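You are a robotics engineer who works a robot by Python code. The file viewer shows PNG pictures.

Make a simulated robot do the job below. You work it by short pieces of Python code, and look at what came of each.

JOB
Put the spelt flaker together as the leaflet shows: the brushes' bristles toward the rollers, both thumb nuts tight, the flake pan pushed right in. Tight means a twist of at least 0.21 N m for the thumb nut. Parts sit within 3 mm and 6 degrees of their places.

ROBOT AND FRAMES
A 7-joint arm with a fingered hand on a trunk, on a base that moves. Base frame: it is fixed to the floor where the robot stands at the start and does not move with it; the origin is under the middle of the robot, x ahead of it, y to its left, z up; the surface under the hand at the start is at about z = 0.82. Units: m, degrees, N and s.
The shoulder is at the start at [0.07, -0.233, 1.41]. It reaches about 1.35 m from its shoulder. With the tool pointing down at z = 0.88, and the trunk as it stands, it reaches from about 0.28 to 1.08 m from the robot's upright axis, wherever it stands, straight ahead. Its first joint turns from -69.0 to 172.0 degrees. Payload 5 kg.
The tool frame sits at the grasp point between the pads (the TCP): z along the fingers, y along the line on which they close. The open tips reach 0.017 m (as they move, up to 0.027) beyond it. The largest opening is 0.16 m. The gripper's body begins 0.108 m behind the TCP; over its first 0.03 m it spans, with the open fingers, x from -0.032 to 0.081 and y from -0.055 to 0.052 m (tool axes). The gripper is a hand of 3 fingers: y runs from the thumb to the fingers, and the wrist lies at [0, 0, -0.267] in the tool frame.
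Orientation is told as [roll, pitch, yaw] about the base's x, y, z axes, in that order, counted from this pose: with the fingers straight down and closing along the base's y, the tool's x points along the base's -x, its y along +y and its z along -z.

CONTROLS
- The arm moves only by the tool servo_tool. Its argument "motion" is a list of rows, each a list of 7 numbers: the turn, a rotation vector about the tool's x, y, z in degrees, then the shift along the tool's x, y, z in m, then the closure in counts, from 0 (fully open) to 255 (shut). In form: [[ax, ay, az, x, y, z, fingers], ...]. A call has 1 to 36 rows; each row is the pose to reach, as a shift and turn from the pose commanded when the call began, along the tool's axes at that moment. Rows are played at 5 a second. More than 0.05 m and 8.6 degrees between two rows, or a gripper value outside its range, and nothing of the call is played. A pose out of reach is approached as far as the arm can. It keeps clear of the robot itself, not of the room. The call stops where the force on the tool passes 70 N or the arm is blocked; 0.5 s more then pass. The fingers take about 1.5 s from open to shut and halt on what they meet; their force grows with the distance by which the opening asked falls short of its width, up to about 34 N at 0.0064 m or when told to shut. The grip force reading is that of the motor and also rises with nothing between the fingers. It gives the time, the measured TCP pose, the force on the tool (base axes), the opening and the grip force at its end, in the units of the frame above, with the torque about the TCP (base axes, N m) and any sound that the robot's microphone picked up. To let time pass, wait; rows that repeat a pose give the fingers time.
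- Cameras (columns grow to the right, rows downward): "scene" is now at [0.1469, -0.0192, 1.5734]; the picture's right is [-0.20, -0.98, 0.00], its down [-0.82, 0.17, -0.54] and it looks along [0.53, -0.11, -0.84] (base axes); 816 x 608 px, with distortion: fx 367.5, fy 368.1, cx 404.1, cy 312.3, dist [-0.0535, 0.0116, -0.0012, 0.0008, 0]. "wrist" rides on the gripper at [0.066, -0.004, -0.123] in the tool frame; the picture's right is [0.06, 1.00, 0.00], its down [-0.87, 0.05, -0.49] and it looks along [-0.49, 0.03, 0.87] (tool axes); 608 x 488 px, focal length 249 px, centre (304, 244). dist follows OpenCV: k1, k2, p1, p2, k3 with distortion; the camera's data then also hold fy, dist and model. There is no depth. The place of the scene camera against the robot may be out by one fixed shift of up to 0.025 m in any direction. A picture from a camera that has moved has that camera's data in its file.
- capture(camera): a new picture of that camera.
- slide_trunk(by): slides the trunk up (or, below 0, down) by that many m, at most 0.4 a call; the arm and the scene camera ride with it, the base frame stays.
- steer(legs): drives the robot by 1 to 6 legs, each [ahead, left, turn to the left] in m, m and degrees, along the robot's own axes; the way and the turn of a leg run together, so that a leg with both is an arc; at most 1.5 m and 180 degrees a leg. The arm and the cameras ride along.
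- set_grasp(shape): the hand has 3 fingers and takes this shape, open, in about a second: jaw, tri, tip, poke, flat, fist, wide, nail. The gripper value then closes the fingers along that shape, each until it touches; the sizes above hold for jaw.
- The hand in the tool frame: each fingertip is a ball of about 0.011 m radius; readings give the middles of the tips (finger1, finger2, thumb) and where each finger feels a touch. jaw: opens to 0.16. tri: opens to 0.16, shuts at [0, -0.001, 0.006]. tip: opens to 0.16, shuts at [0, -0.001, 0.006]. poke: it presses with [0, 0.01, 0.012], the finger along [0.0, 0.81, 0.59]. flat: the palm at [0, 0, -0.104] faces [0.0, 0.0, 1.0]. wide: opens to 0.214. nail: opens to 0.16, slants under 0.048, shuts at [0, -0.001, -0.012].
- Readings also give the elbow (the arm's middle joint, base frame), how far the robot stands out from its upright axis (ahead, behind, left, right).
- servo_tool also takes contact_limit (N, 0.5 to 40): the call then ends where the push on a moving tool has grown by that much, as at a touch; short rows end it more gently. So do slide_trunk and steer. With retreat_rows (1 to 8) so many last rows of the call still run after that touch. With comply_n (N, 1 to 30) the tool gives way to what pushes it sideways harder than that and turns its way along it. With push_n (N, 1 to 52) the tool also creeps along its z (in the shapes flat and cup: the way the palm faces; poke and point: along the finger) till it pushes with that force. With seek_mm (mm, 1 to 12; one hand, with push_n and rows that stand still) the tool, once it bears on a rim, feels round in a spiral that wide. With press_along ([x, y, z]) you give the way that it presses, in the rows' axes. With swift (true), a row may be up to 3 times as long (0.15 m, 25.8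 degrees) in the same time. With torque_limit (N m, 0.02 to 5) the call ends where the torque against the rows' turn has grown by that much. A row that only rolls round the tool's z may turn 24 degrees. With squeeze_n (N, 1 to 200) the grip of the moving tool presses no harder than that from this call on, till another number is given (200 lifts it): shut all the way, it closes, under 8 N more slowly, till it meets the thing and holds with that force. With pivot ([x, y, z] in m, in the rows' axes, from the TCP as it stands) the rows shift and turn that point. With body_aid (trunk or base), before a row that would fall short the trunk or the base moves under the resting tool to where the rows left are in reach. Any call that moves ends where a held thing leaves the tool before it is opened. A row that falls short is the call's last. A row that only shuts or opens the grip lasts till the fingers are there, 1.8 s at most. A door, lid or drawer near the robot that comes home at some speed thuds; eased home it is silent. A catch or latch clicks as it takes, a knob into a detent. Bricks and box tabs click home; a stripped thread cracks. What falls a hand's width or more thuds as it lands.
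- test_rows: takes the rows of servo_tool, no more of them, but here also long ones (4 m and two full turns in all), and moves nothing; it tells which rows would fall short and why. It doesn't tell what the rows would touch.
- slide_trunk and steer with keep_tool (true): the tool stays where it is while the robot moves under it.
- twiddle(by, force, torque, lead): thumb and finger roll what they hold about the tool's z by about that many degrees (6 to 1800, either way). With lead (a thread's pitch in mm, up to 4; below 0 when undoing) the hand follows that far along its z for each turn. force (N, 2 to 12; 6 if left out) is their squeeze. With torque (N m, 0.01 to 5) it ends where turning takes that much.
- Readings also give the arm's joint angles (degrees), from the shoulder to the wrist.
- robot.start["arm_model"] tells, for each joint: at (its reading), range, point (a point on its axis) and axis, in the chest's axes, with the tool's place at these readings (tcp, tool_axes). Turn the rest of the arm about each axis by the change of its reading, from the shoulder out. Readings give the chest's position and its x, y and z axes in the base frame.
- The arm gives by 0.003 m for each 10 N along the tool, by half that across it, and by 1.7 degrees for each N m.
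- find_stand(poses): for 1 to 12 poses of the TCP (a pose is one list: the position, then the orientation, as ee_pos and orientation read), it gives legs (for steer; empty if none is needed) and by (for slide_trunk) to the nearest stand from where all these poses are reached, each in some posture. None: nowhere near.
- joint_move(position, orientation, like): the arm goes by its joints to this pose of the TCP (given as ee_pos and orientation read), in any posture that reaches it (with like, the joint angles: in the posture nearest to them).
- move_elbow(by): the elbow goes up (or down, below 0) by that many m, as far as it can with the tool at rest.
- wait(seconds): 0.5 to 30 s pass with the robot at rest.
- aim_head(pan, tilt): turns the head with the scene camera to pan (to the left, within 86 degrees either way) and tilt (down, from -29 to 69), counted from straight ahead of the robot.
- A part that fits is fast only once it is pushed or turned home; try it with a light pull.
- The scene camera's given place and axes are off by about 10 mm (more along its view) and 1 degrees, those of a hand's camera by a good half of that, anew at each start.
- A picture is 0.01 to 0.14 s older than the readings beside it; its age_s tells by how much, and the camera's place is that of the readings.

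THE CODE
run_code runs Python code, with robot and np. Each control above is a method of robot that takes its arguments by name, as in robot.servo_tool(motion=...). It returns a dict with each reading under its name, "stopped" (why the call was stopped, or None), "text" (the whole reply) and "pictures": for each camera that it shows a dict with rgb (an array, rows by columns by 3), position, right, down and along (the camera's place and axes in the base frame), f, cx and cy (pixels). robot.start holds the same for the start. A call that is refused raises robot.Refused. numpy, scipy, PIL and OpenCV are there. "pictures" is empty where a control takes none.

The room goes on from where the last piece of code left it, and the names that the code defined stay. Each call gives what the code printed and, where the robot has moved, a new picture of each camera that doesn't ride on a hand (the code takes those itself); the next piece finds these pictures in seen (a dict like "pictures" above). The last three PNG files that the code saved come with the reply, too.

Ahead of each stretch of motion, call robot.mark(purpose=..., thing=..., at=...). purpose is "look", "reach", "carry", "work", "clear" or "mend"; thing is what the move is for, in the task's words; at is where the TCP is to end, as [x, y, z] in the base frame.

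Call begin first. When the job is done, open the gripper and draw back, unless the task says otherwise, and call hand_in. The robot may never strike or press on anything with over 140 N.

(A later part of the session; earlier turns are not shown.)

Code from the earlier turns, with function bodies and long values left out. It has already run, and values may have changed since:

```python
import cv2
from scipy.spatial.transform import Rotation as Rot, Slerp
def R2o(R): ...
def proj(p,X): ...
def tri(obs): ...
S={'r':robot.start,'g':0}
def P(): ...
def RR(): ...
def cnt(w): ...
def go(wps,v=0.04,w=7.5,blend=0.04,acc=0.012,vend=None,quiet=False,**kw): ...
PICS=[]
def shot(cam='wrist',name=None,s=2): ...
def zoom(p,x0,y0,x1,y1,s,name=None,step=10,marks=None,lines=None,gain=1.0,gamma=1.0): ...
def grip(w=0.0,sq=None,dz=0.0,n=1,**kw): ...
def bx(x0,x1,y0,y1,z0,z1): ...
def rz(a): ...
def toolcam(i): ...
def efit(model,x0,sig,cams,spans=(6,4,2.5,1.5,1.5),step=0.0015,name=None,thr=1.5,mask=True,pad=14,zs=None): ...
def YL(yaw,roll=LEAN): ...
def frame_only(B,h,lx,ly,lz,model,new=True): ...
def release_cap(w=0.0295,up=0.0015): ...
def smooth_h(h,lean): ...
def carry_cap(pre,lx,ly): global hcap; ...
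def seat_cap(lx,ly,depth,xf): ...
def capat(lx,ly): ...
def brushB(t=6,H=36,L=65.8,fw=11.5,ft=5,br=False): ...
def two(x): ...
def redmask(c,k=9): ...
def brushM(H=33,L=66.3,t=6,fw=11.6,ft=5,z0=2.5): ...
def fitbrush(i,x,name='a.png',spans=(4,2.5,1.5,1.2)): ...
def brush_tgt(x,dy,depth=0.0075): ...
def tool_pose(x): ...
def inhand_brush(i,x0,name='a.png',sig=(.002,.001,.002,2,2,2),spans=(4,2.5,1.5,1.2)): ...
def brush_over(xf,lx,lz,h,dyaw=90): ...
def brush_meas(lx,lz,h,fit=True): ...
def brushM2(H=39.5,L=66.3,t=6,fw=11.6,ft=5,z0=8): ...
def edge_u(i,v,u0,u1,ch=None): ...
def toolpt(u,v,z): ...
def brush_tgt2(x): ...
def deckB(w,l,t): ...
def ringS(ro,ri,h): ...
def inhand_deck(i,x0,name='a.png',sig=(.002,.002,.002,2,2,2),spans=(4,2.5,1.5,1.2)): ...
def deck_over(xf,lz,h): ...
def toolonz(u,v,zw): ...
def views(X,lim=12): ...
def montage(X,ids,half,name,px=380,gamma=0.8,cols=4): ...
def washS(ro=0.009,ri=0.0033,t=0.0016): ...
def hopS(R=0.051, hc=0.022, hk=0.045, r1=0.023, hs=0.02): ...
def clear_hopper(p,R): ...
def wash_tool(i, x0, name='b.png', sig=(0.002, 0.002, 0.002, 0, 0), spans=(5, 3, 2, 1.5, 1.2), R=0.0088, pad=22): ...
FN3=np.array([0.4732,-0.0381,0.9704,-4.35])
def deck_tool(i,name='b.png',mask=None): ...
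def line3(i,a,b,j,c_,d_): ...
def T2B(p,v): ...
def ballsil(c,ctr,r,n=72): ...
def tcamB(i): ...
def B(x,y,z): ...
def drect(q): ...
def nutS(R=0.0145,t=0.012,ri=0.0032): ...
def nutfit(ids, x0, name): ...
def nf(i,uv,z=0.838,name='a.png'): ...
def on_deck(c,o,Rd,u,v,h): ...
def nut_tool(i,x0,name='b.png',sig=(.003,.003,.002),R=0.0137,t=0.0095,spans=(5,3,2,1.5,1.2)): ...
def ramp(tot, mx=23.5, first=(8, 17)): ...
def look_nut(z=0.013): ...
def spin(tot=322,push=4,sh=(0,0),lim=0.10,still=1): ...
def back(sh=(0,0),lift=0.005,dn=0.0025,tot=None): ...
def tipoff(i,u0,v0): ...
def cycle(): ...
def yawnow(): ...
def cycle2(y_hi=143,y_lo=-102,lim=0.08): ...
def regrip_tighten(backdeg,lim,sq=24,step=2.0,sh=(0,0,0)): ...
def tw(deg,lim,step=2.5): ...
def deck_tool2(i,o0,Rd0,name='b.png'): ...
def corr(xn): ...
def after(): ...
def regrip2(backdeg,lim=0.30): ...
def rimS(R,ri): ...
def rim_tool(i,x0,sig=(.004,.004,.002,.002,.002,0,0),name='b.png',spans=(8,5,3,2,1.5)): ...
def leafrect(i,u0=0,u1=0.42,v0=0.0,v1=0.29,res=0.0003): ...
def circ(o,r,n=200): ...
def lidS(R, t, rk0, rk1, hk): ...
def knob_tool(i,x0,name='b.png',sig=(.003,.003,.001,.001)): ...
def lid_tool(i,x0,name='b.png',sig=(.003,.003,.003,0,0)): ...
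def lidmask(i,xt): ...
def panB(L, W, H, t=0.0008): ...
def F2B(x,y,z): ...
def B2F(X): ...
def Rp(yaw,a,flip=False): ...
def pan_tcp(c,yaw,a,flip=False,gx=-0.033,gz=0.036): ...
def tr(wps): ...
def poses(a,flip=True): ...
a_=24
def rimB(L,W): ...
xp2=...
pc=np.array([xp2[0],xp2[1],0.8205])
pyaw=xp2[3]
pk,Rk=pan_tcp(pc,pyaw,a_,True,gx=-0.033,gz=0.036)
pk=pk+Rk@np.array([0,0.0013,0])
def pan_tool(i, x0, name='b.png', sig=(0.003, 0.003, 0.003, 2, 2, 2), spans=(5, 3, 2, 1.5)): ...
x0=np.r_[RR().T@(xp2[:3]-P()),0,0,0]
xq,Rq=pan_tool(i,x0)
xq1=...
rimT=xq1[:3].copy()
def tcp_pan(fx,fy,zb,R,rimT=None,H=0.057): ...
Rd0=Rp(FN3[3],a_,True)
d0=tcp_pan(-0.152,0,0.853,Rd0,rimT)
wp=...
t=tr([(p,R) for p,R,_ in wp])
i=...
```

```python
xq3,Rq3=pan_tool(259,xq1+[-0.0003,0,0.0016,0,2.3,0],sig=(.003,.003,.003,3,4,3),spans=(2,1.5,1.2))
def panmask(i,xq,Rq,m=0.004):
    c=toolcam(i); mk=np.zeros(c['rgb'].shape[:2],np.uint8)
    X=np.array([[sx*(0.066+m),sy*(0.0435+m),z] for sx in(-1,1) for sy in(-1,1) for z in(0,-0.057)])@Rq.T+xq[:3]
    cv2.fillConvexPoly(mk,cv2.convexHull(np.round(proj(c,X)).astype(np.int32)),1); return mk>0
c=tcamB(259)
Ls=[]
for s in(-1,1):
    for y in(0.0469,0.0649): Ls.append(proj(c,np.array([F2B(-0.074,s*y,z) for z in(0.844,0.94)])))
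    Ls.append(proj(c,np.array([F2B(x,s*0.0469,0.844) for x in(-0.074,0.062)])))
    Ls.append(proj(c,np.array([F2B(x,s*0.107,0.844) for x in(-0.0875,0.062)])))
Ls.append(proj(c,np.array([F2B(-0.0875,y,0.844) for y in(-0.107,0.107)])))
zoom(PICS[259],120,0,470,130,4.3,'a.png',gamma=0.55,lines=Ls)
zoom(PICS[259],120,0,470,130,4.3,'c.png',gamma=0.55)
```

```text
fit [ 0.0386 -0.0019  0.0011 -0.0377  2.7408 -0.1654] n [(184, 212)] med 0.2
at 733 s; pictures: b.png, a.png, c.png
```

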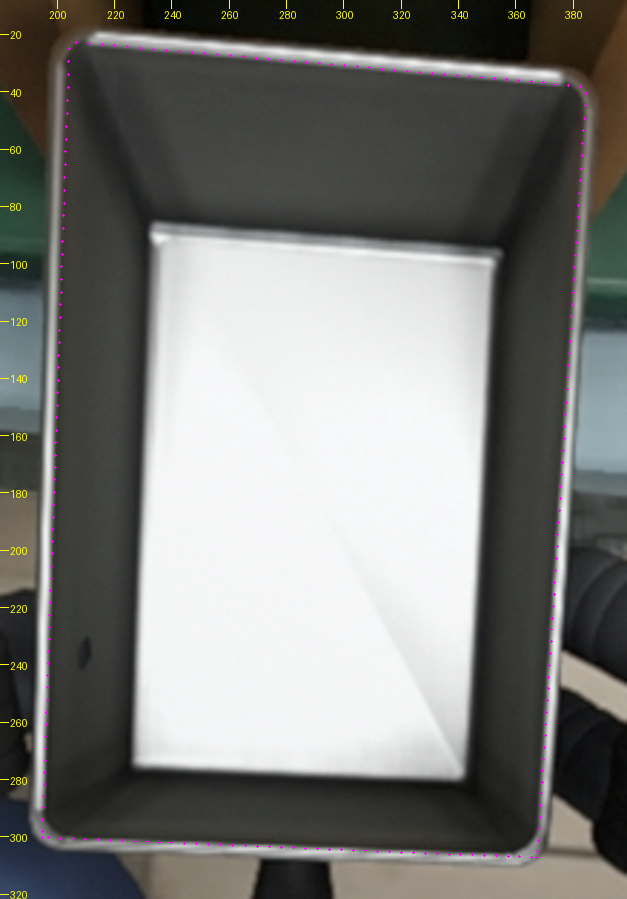

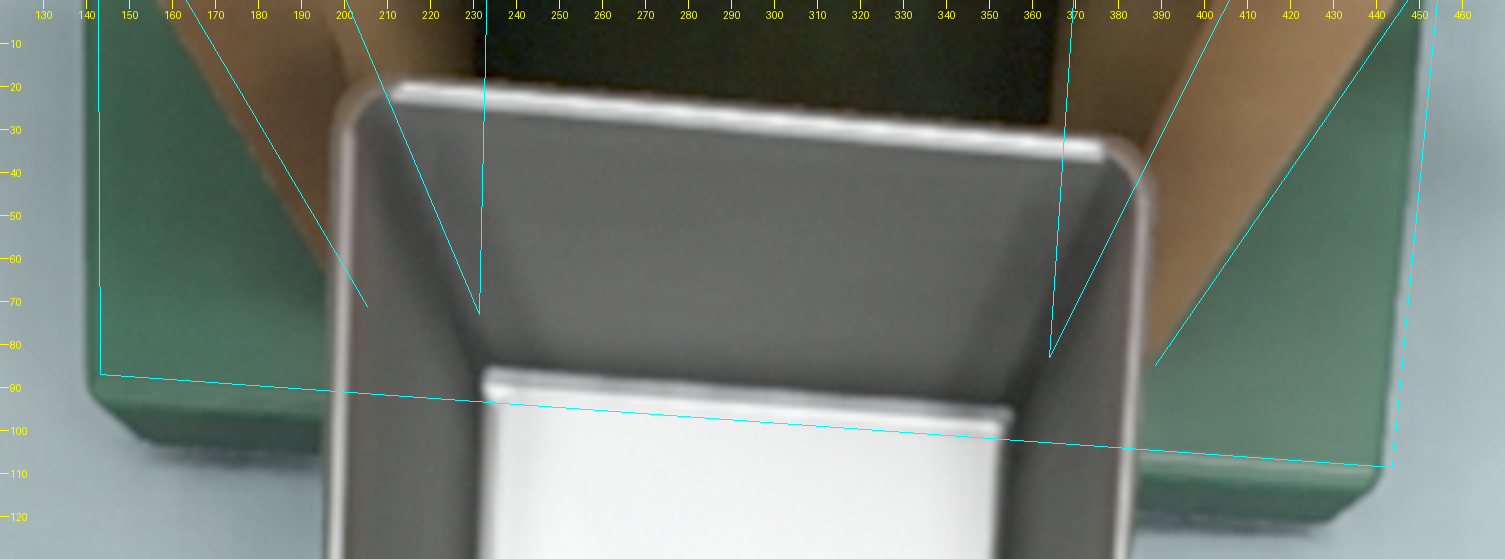

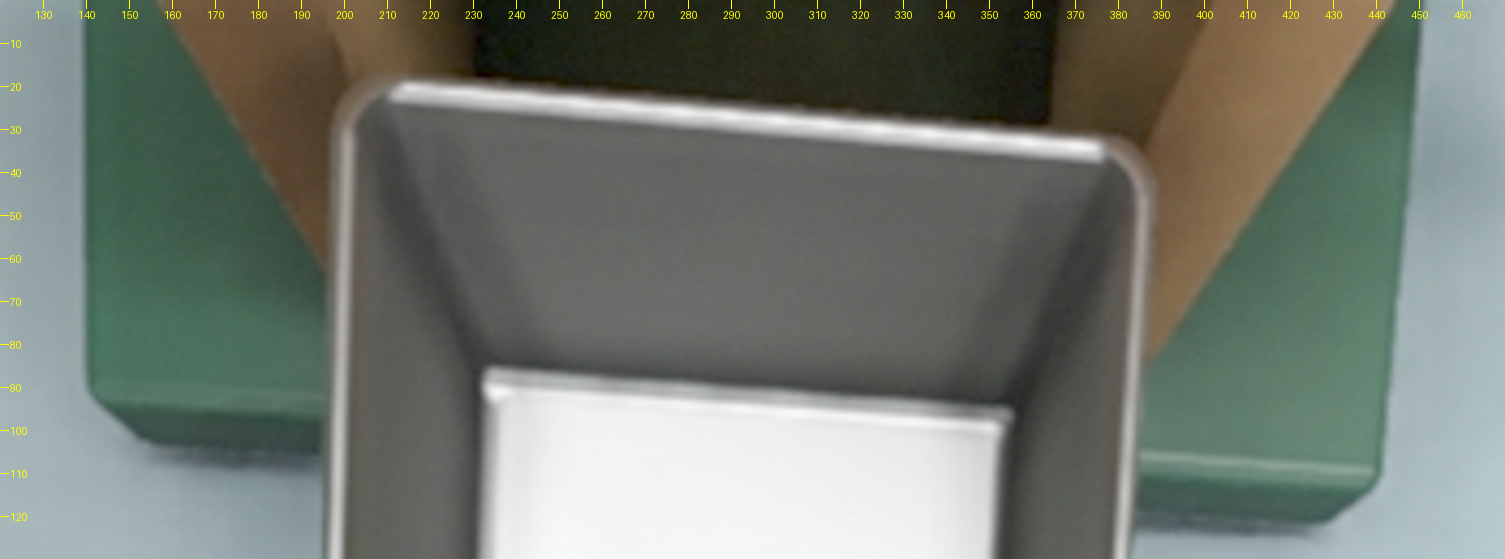

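```python
def bayB(pw=107.3,px=88.5):
    return np.array([bx(-74,74,46.9,64.9,0,126),bx(-74,74,-64.9,-46.9,0,126),bx(-px,px,-pw,pw,-2,-1.8)])
def bay_fit(i,x0,mask,name='a.png',sig=(.003,.003,.0015,.6)):
    c=tcamB(i); c['mask']=mask
    return efit(lambda x:(bayB(),x[:3],rz(x[3])),x0,sig,[c],name=name,spans=(3,2,1.5,1.2),step=0.002,thr=1.0)
xb=bay_fit(259,np.r_[F2B(-0.001,0.002,0.844),FN3[3]],panmask(259,xq3,Rq3))
def pan_in_bay(i,xq,Rq,xb):
    p=PICS[i]; Rb=rz(xb[3]); Rw=p['tR']@Rq; cw=p['tp']+p['tR']@xq[:3]
    f=lambda v:Rb.T@(cw+Rw@np.array(v)-xb[:3])*1000
    print('far bottom',f([0.066,0,-0.057]).round(1),'near bottom',f([-0.066,0,-0.057]).round(1),'far top',f([0.066,0,0]).round(1),'rpy',Rot.from_matrix(Rb.T@Rw).as_euler('xyz',degrees=True).round(2))
    return Rb.T@(cw-xb[:3]),Rb.T@Rw
pin,Rin=pan_in_bay(259,xq3,Rq3,xb)
```

```text
fit [ 0.4708 -0.0355  0.8454 -4.2072] n [(180, 192)] med 0.28
far bottom [-85.2  -0.6   4.7] near bottom [-217.1    0.2   10.7] far top [-82.6  -0.6  61.6] rpy [-0.04  2.64 -0.36]
at 733 s; pictures: a.png
```

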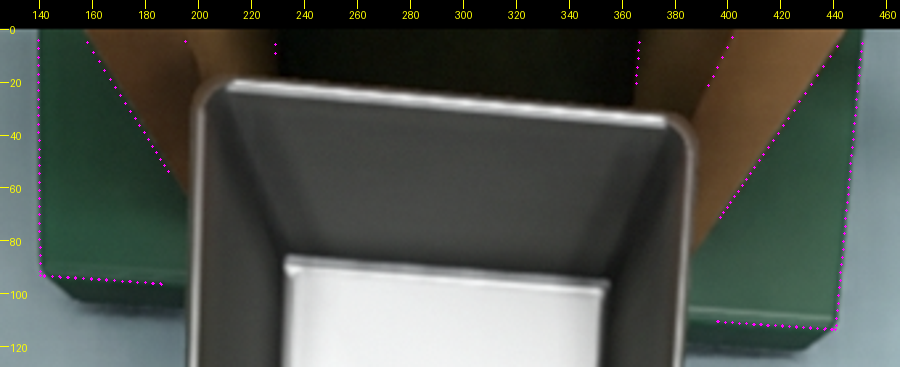

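```python
Rb=rz(xb[3])
def tcp_for_pan(cx,cy,zb,pitch,xq,Rq,xb):
    Rb=rz(xb[3]); Rw=Rb@Rot.from_euler('y',pitch,degrees=True).as_matrix(); R=Rw@Rq.T
    return xb[:3]+Rb@np.array([cx,cy,zb+0.057])-R@xq[:3],R
p1,R1=tcp_for_pan(-0.138,0,0.006,0.5,xq3,Rq3,xb)
p2,R2=tcp_for_pan(-0.0705,0,0.004,-0.5,xq3,Rq3,xb)
print(p1,R2o(R1),p2,R2o(R2)); t=tr([(p1,R1),(p2,R2),(p2-[0,0,0.006],R2)]); print(t)
if t.startswith('every'):
    r=go([(p1,R1,None),(p2,R2,None)],v=0.005,w=1.0,blend=0.01,acc=0.004,contact_limit=4)
    shot('wrist','a.png'); i=len(PICS)-1
    xq4,Rq4=pan_tool(i,xq3+[0,0,0.0005,0,0.9,0],sig=(.003,.003,.003,3,4,3),spans=(2,1.5,1.2))
```

```text
[ 0.298  -0.0249  0.8923] [ -0.0392  26.2409 175.9414] [ 0.3656 -0.0298  0.8897] [ -0.0363  27.2409 175.9427]
every row is in reach
{'time_s': 736.7, 'ee_pos': [0.3658, -0.0301, 0.8872], 'orientation': [-0.2, 27.0, 175.8], 'ft_force': [-0.2, -0.4, -2.0], 'moment': [0.02, 0.1, -0.03], 'opening': 0.0831, 'grip_force': 28.0, 'stopped': None}
    fingertips: [[0.0149, 0.0508, 0.0061], [-0.0156, 0.0508, 0.0063], [0.0001, -0.0544, 0.0047]]
    touch: [[0.0153, 0.0447, 0.0061], [-0.0152, 0.0437, 0.006], [0.0005, -0.0457, 0.0054]]
    joint angles: [77.3, 80.2, -122.8, 118.0, -21.9, -34.6, -158.9]
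    joints allow a turn about the tool's z of: [330.0, -10.0]
pic 260
fit [ 0.0387 -0.002   0.0007  0.0069  2.0141 -0.0501] n [(135, 211)] med 0.16
at 737 s; pictures: scene, a.png, b.png
```

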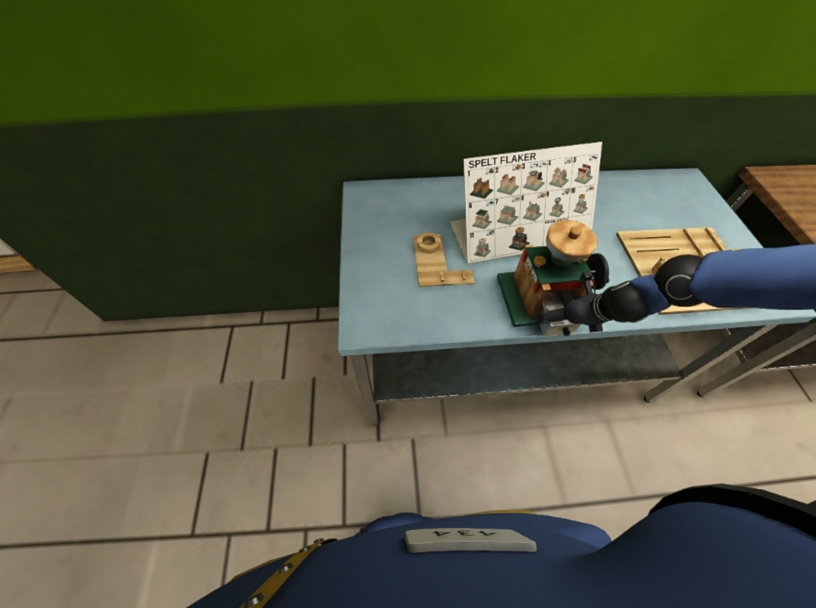

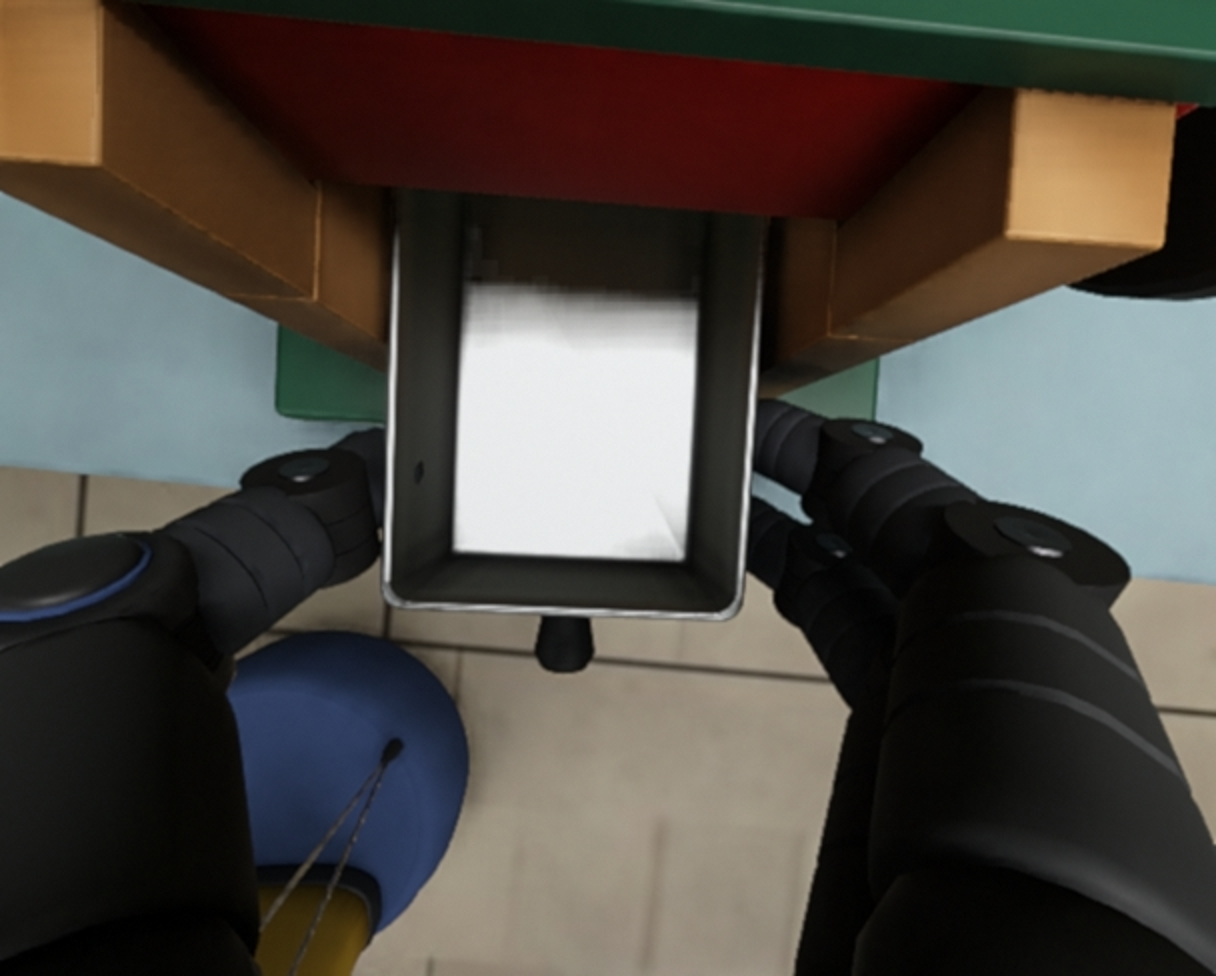

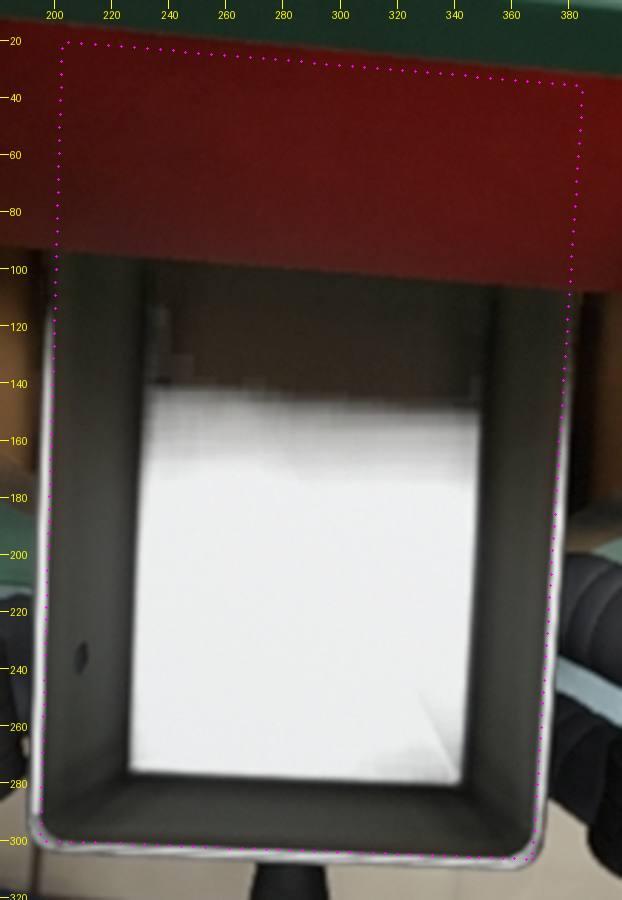

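```python
def deckmask(i,xb):
    c=tcamB(i); mk=np.zeros(c['rgb'].shape[:2],np.uint8); Rb=rz(xb[3])
    for pts in ([[-0.061,-0.09,0.126],[-0.061,0.09,0.126],[-0.04,0.09,0.133],[-0.04,-0.09,0.133]],[[-0.056,-0.047,0.126],[-0.056,0.047,0.126],[-0.056,0.047,0.084],[-0.056,-0.047,0.084]]):
        uv=proj(c,np.array(pts)@Rb.T+xb[:3]); uv=np.vstack([uv,[[uv[:,0].min(),-50],[uv[:,0].max(),-50]]])
        cv2.fillConvexPoly(mk,cv2.convexHull(np.round(uv).astype(np.int32)),1)
    return mk>0
xb2=bay_fit(260,xb,panmask(260,xq3,Rq3)|deckmask(260,xb))
xb2=bay_fit(260,xb2,panmask(260,xq3,Rq3)|deckmask(260,xb2))
pin,Rin=pan_in_bay(260,xq3,Rq3,xb2)
pin,Rin=pan_in_bay(260,xq4,Rq4,xb2)
```

```text
fit [ 0.4716 -0.0358  0.8437 -4.0286] n [(157, 264)] med 0.19
fit [ 0.4721 -0.0366  0.8435 -4.5004] n [(188, 262)] med 0.18
far bottom [-5.3  0.7  3.5] near bottom [-137.3    0.2    2.9] far top [-5.6  0.6 60.5] rpy [ 0.15 -0.26  0.22]
far bottom [-4.7  1.   4.7] near bottom [-136.6    0.2    2.5] far top [-5.6  0.8 61.7] rpy [ 0.19 -0.99  0.34]
at 737 s; pictures: a.png
```

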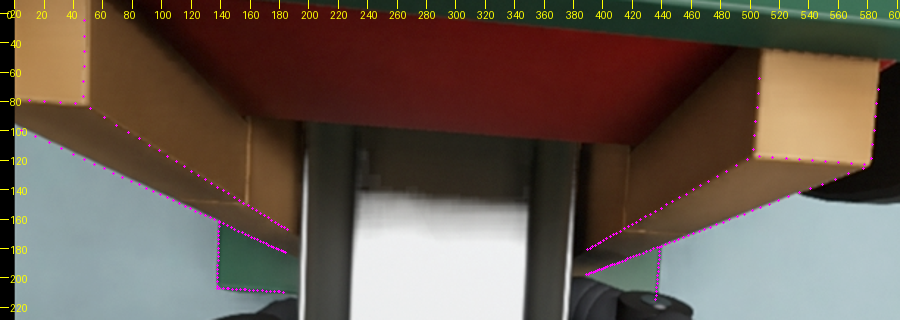

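```python
Rb=rz(-4.35)
r=go([(P()+Rb@np.array([0.001,-0.0005,-0.007]),None,None)],v=0.002,acc=0.002,contact_limit=2.5)
shot('wrist'); i=len(PICS)-1
xb3=bay_fit(i,xb2,panmask(i,xq3,Rq3)|deckmask(i,xb2),name=None)
pin,Rin=pan_in_bay(i,xq3,Rq3,xb3)
print(r['stopped'])
```

```text
{'time_s': 738.1, 'ee_pos': [0.3666, -0.03, 0.8834], 'orientation': [0.0, 27.0, 176.1], 'ft_force': [-0.5, -0.4, -0.2], 'moment': [-0.07, 0.09, -0.01], 'opening': 0.0831, 'grip_force': 28.1, 'stopped': "stopped in row 4: the force on the tool changed by as much as was asked; the commanded pose now lies on the row's line, as far along as the tool got"}
    fingertips: [[0.0149, 0.0508, 0.0061], [-0.0156, 0.0508, 0.0063], [0.0001, -0.0544, 0.0047]]
    touch: [[0.0145, 0.0437, 0.0052], [-0.0151, 0.0437, 0.0055], [0.0001, -0.0462, 0.0042]]
    joint angles: [76.8, 79.7, -122.9, 117.6, -21.2, -34.7, -159.0]
    joints allow a turn about the tool's z of: [330.0, -10.0]
    stopped in row 4: the force on the tool changed by as much as was asked; the commanded pose now lies on the row's line, as far along as the tool got
pic 261
fit [ 0.4726 -0.0366  0.8434 -3.6186] n [(198, 259)] med 0.24
far bottom [-5.   1.1 -0.2] near bottom [-137.     2.1   -0.8] far top [-5.3  1.1 56.8] rpy [-0.03 -0.26 -0.45]
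stopped in row 4: the force on the tool changed by as much as was asked; the commanded pose now lies on the row's line, as far along as the tool got
at 738 s; pictures: scene
```

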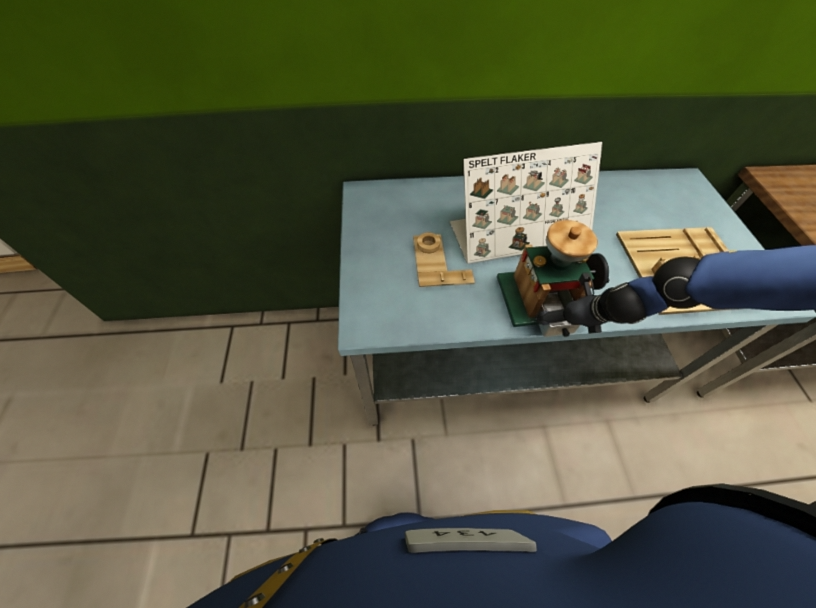

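```python
robot.mark(purpose='clear',thing='flake pan',at=[0.28,-0.01,0.878])
r=grip(0.102)
shot('wrist','a.png'); i=len(PICS)-1
def rimB3(): return np.array([[[-0.06355,-0.04145,-0.0002],[0.06355,0.04145,0]]])
def pan_flat(i,x0,xb,name='b.png',spans=(2.5,1.5,1.2),sig=(.002,.002,.001,1.0)):
    c=tcamB(i); c['mask']=deckmask(i,xb)
    return efit(lambda x:(rimB3(),x[:3],rz(x[3])),x0,sig,[c],name=name,spans=spans,step=0.002)
xw=pan_flat(i,np.r_[PICS[261]['tp']+PICS[261]['tR']@xq3[:3],-4.1],xb2)
xb4=bay_fit(i,xb2,panmask(i,xq3,Rq3)|deckmask(i,xb2),name='c.png',sig=(.002,.002,.001,.2))
print(rz(xb4[3]).T@(xw[:3]-xb4[:3]),xw[3]-xb4[3])
```

```text
{'time_s': 739.2, 'ee_pos': [0.3667, -0.03, 0.8835], 'orientation': [-0.2, 27.0, 175.9], 'ft_force': [-0.4, -0.1, -0.7], 'moment': [0.0, -0.01, -0.04], 'opening': 0.0994, 'grip_force': 0.1, 'stopped': None}
    mean force: [-0.15, -0.12, 0.13]
    fingertips: [[0.015, 0.0615, 0.0077], [-0.015, 0.0607, 0.0076], [-0.0001, -0.0626, 0.0055]]
    joint angles: [76.8, 79.8, -122.9, 117.6, -21.0, -34.6, -159.2]
    joints allow a turn about the tool's z of: [330.0, -10.0]
pic 262
fit [ 0.4024 -0.0304  0.9001 -4.005 ] n [(123, 134)] med 0.16
fit [ 0.4727 -0.0368  0.8446 -3.7986] n [(191, 257)] med 0.29
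[-0.0705  0.0017  0.0555] -0.20645219205215204
at 739 s; pictures: scene, a.png, b.png, c.png
```

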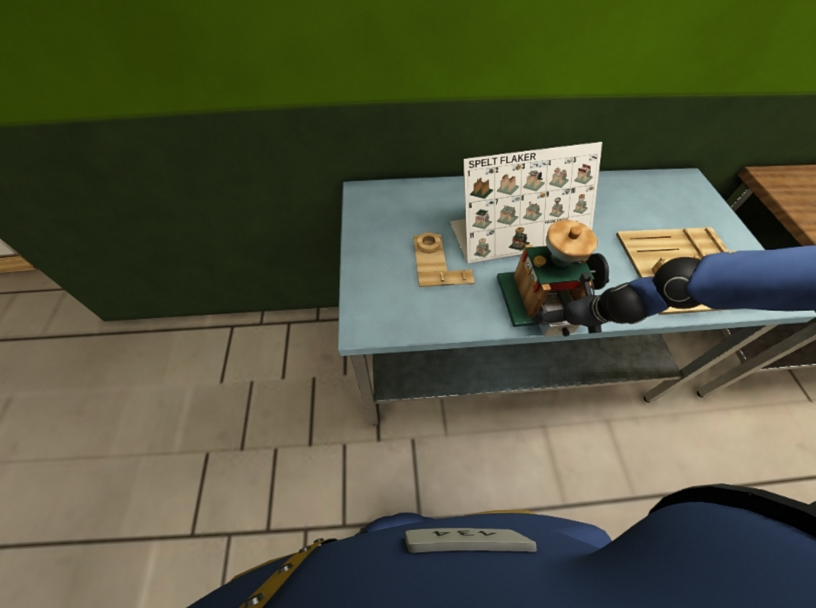

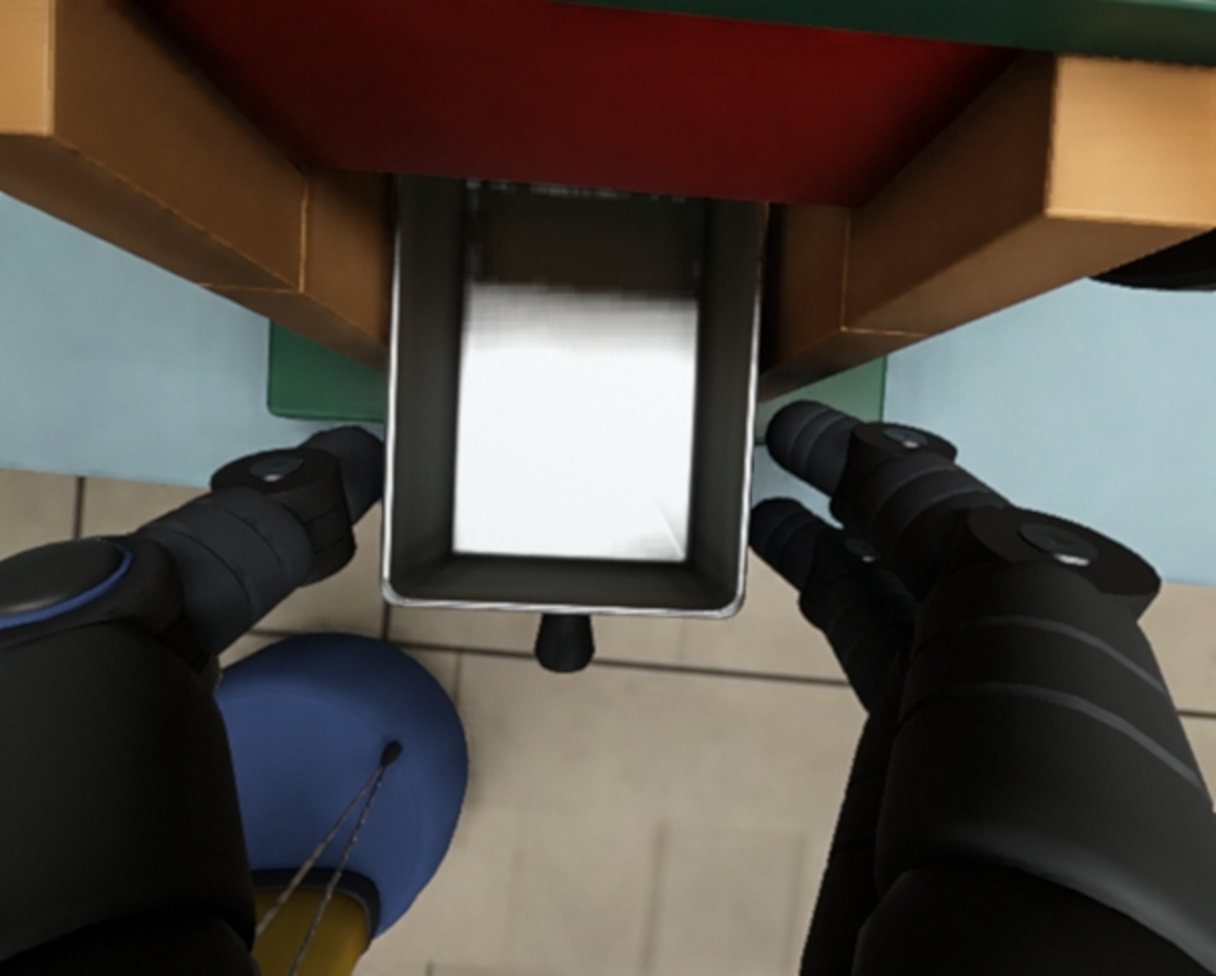

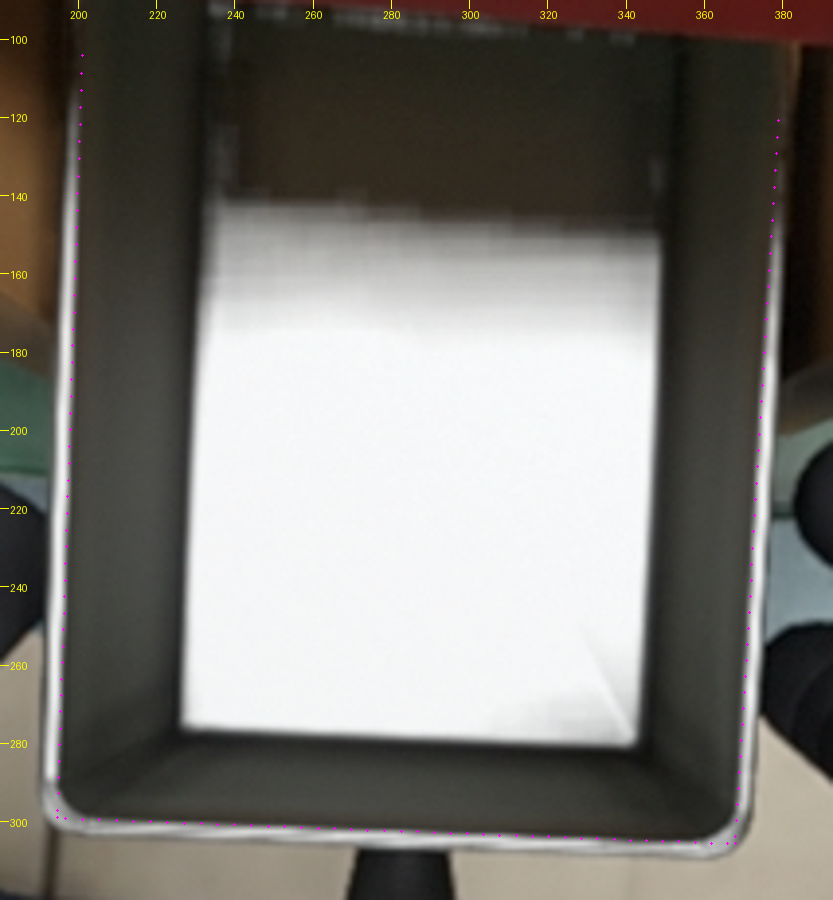

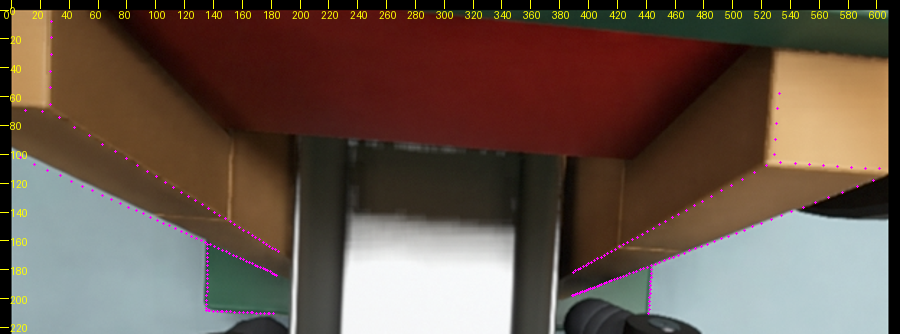

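```python
Rw=rz(-4.2); knob=np.r_[xw[:2],0.8435+0.036]+Rw@np.array([-0.087,0,0]); print(knob)
Rpush=Rp(-4.2,24,True); tipT=np.array([0.015,0.0145,0.006])
def push_tcp(gap): return knob+Rw@np.array([-0.011-gap,0,0])-Rpush@tipT
pb=push_tcp(0.007)
robot.mark(purpose='reach',thing='flake pan',at=list(np.round(pb,4)))
wp=[(P()+Rw@np.array([-0.066,0,-0.003]),Rpush,cnt(0.10)),(pb+Rw@np.array([-0.002,-0.010,0]),Rpush,cnt(0.055)),(pb,Rpush,cnt(0.006))]
t=tr([(p,R) for p,R,_ in wp]+[(push_tcp(-0.075),Rpush)]); print(pb,t)
if t.startswith('every'):
    r=go(wp,v=0.018,blend=0.008,acc=0.006,vend=0.003)
    if r['opening']>0.009: r=grip(0.006)
    shot('wrist','a.png'); i=len(PICS)-1
```

```text
[ 0.3156 -0.0241  0.8795]
[ 0.2826 -0.0071  0.8789] every row is in reach
{'time_s': 741.5, 'ee_pos': [0.2831, -0.0067, 0.8781], 'orientation': [0.2, 24.3, 176.0], 'ft_force': [0.3, 0.9, -0.1], 'moment': [0.01, 0.0, 0.03], 'opening': 0.0237, 'grip_force': 0.2, 'stopped': None}
    fingertips: [[0.0147, 0.0209, 0.0065], [-0.0155, 0.0221, 0.007], [0.0003, -0.0263, 0.0049]]
    joint angles: [72.7, 83.4, -123.2, 124.4, -19.9, -39.3, -160.5]
    joints allow a turn about the tool's z of: [330.0, -10.0]
{'time_s': 742.3, 'ee_pos': [0.2831, -0.0066, 0.878], 'orientation': [0.1, 24.3, 176.0], 'ft_force': [-1.3, 1.3, -0.4], 'moment': [0.03, -0.01, 0.01], 'opening': 0.0065, 'grip_force': 0.2, 'stopped': None}
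    mean force: [0.06, -0.23, -0.06]
    fingertips: [[0.015, 0.0142, 0.0073], [-0.0155, 0.0136, 0.0065], [0.0005, -0.016, 0.0048]]
    joint angles: [72.7, 83.4, -123.2, 124.4, -19.9, -39.3, -160.5]
    joints allow a turn about the tool's z of: [330.0, -10.0]
pic 263
at 742 s; pictures: scene, a.png
```

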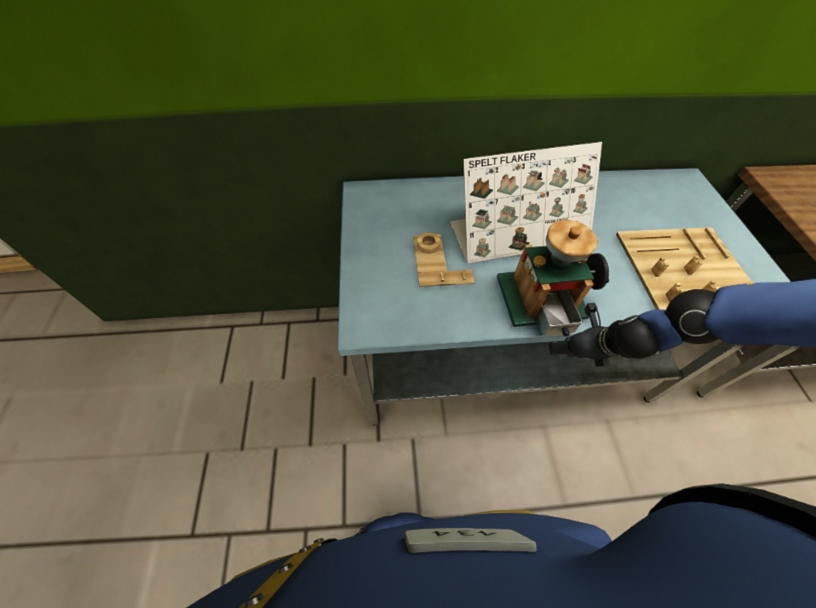

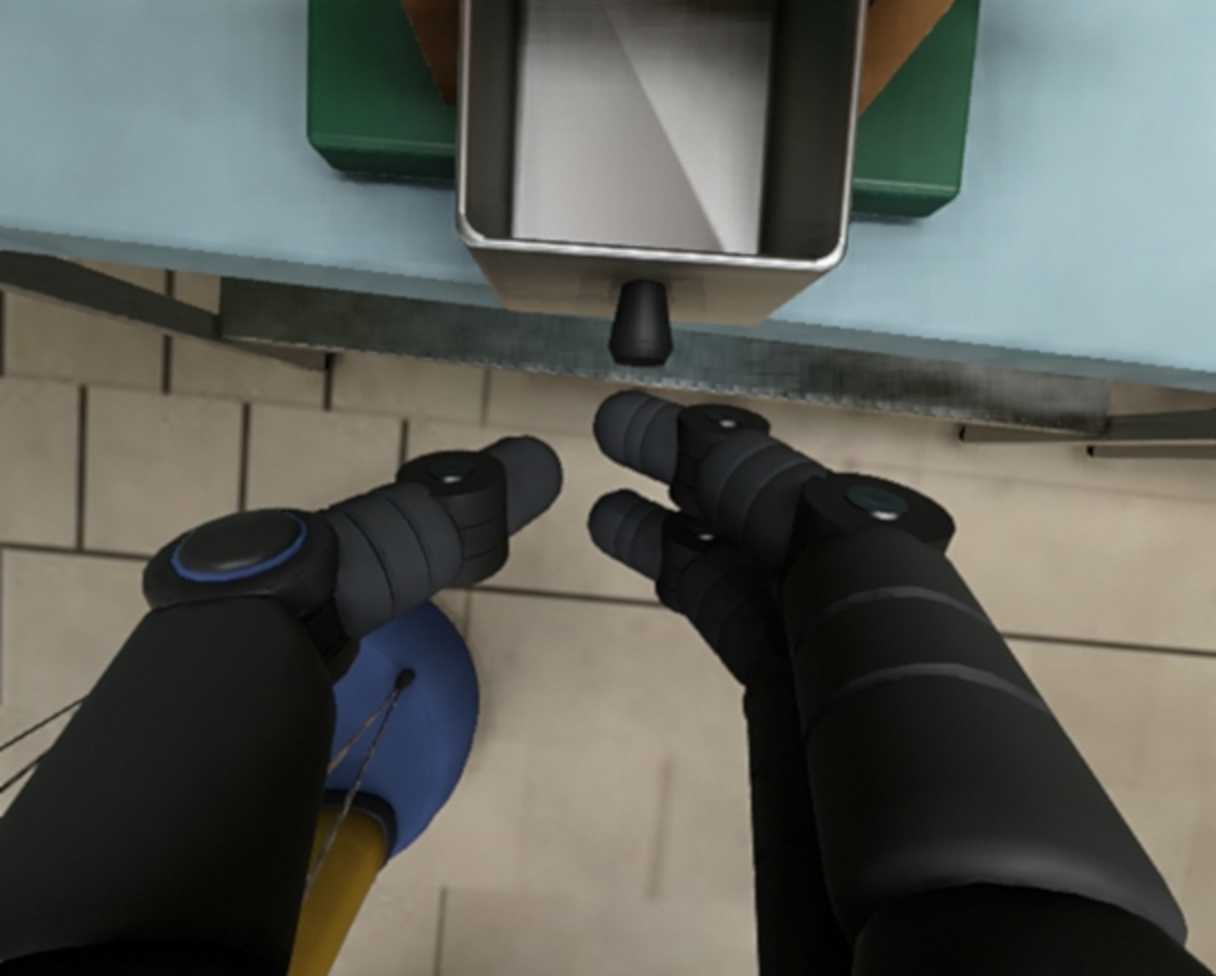

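```python
zoom(PICS[263],285,130,355,240,9,'a.png',gamma=0.6)
c=tcamB(263)
K,err=tri([(tcamB(262),282.3,325.5),(c,320.3,172.5)]); print('bulb',K,err)
tip=P()+RR()@np.array(S['r']['fingertips'][0]); print('tip',tip, Rw.T@(K-tip))
xw2=efit(lambda x:(rimB3(),x[:3],rz(x[3])),xw,(.002,.002,.001,1.0),[c],name='b.png',spans=(2.5,1.5,1.2),step=0.002)
def panmaskW(i,xw):
    p=PICS[i]; return panmask(i,p['tR'].T@(xw[:3]-p['tp']),p['tR'].T@rz(xw[3]))
xb5=bay_fit(263,xb2,panmaskW(263,xw2),name='c.png',sig=(.002,.002,.001,.4))
print(rz(xb5[3]).T@(xw2[:3]-xb5[:3]),xw2[3]-xb5[3])
```

```text
bulb [ 0.3201 -0.0239  0.8789] [array([-0.9, -0.2]), array([0.9, 0.3])]
tip [ 0.2987 -0.0219  0.8775] [ 0.0215 -0.0004  0.0014]
fit [ 0.4014 -0.0297  0.9009 -4.2104] n [(58, 132)] med 0.16
fit [ 0.4714 -0.0356  0.8435 -4.3326] n [(135, 149)] med 0.21
[-0.0702  0.0006  0.0573] 0.1222118497238247
at 742 s; pictures: a.png, b.png, c.png
```

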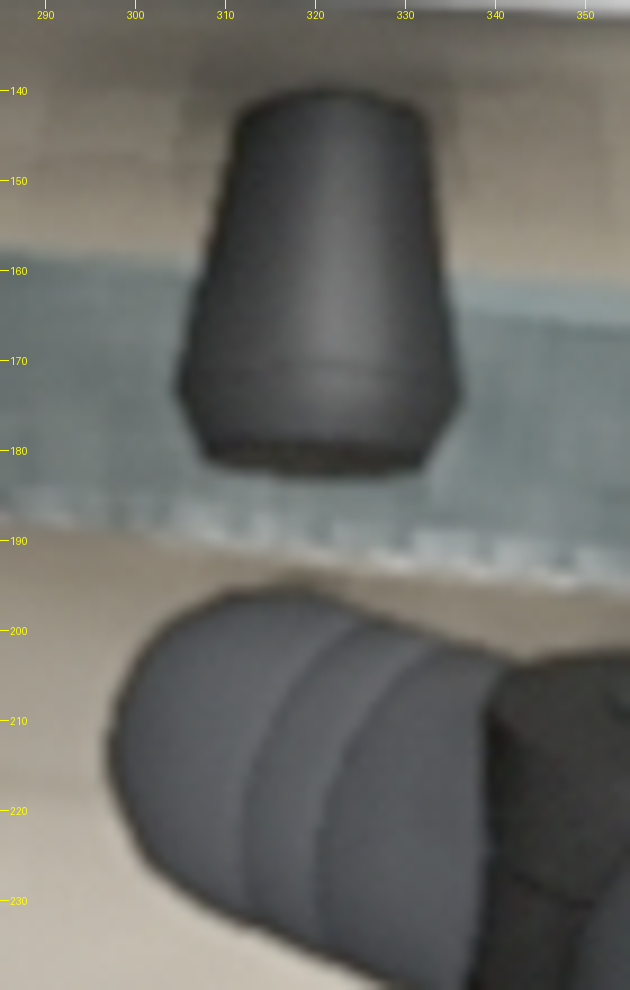

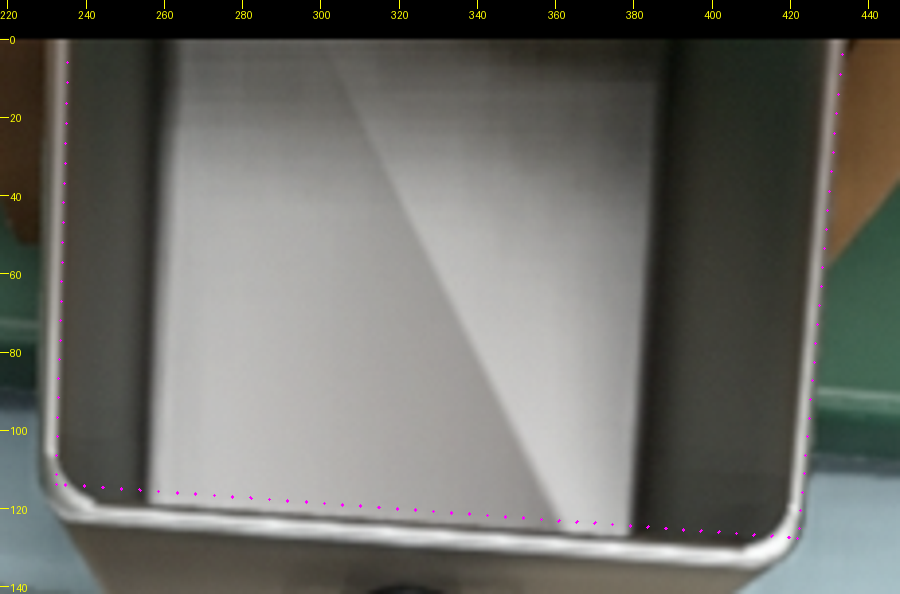

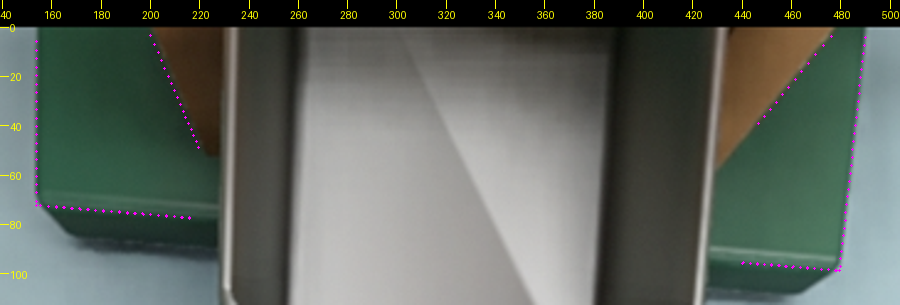

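```python
Rw=rz(-4.3)
robot.mark(purpose='work',thing='flake pan',at=list(np.round(P()+Rw@np.array([0.073,-0.001,0.001]),4)))
p0=P().copy()
r=go([(p0+Rw@np.array([0.005,-0.001,0.001]),None,None),(p0+Rw@np.array([0.048,-0.001,0.001]),None,None)],v=0.005,blend=0.004,acc=0.003,contact_limit=5)
shot('wrist','a.png'); i=len(PICS)-1
x0=xw2.copy(); x0[:3]+=Rw@np.array([0.041-0.0015,0.0006,0])
xw3=pan_flat(i,x0,xb5,spans=(4,2.5,1.5,1.2))
xb6=bay_fit(i,xb5,panmaskW(i,xw3)|deckmask(i,xb5),name='c.png',sig=(.002,.002,.001,.4))
print(rz(xb6[3]).T@(xw3[:3]-xb6[:3]),xw3[3]-xb6[3])
```

```text
{'time_s': 744.8, 'ee_pos': [0.3293, -0.0119, 0.8801], 'orientation': [0.1, 24.3, 176.0], 'ft_force': [-1.1, -0.5, -0.3], 'moment': [-0.01, 0.02, -0.01], 'opening': 0.0057, 'grip_force': 0.0, 'stopped': None}
    fingertips: [[0.0145, 0.013, 0.0071], [-0.0155, 0.0136, 0.0065], [-0.0002, -0.0153, 0.0055]]
    touch: [[0.0212, 0.0107, 0.0189], -, -]
    joint angles: [76.2, 80.1, -123.2, 120.7, -24.1, -36.8, -156.7]
    joints allow a turn about the tool's z of: [330.0, -20.0]
pic 264
fit [ 0.4392 -0.0324  0.9017 -4.7725] n [(127, 142)] med 0.2
fit [ 0.4708 -0.0368  0.8448 -4.3516] n [(227, 254)] med 0.21
[-0.0319  0.0019  0.0569] -0.4209571664784839
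at 745 s; pictures: scene, a.png, b.png, c.png
```

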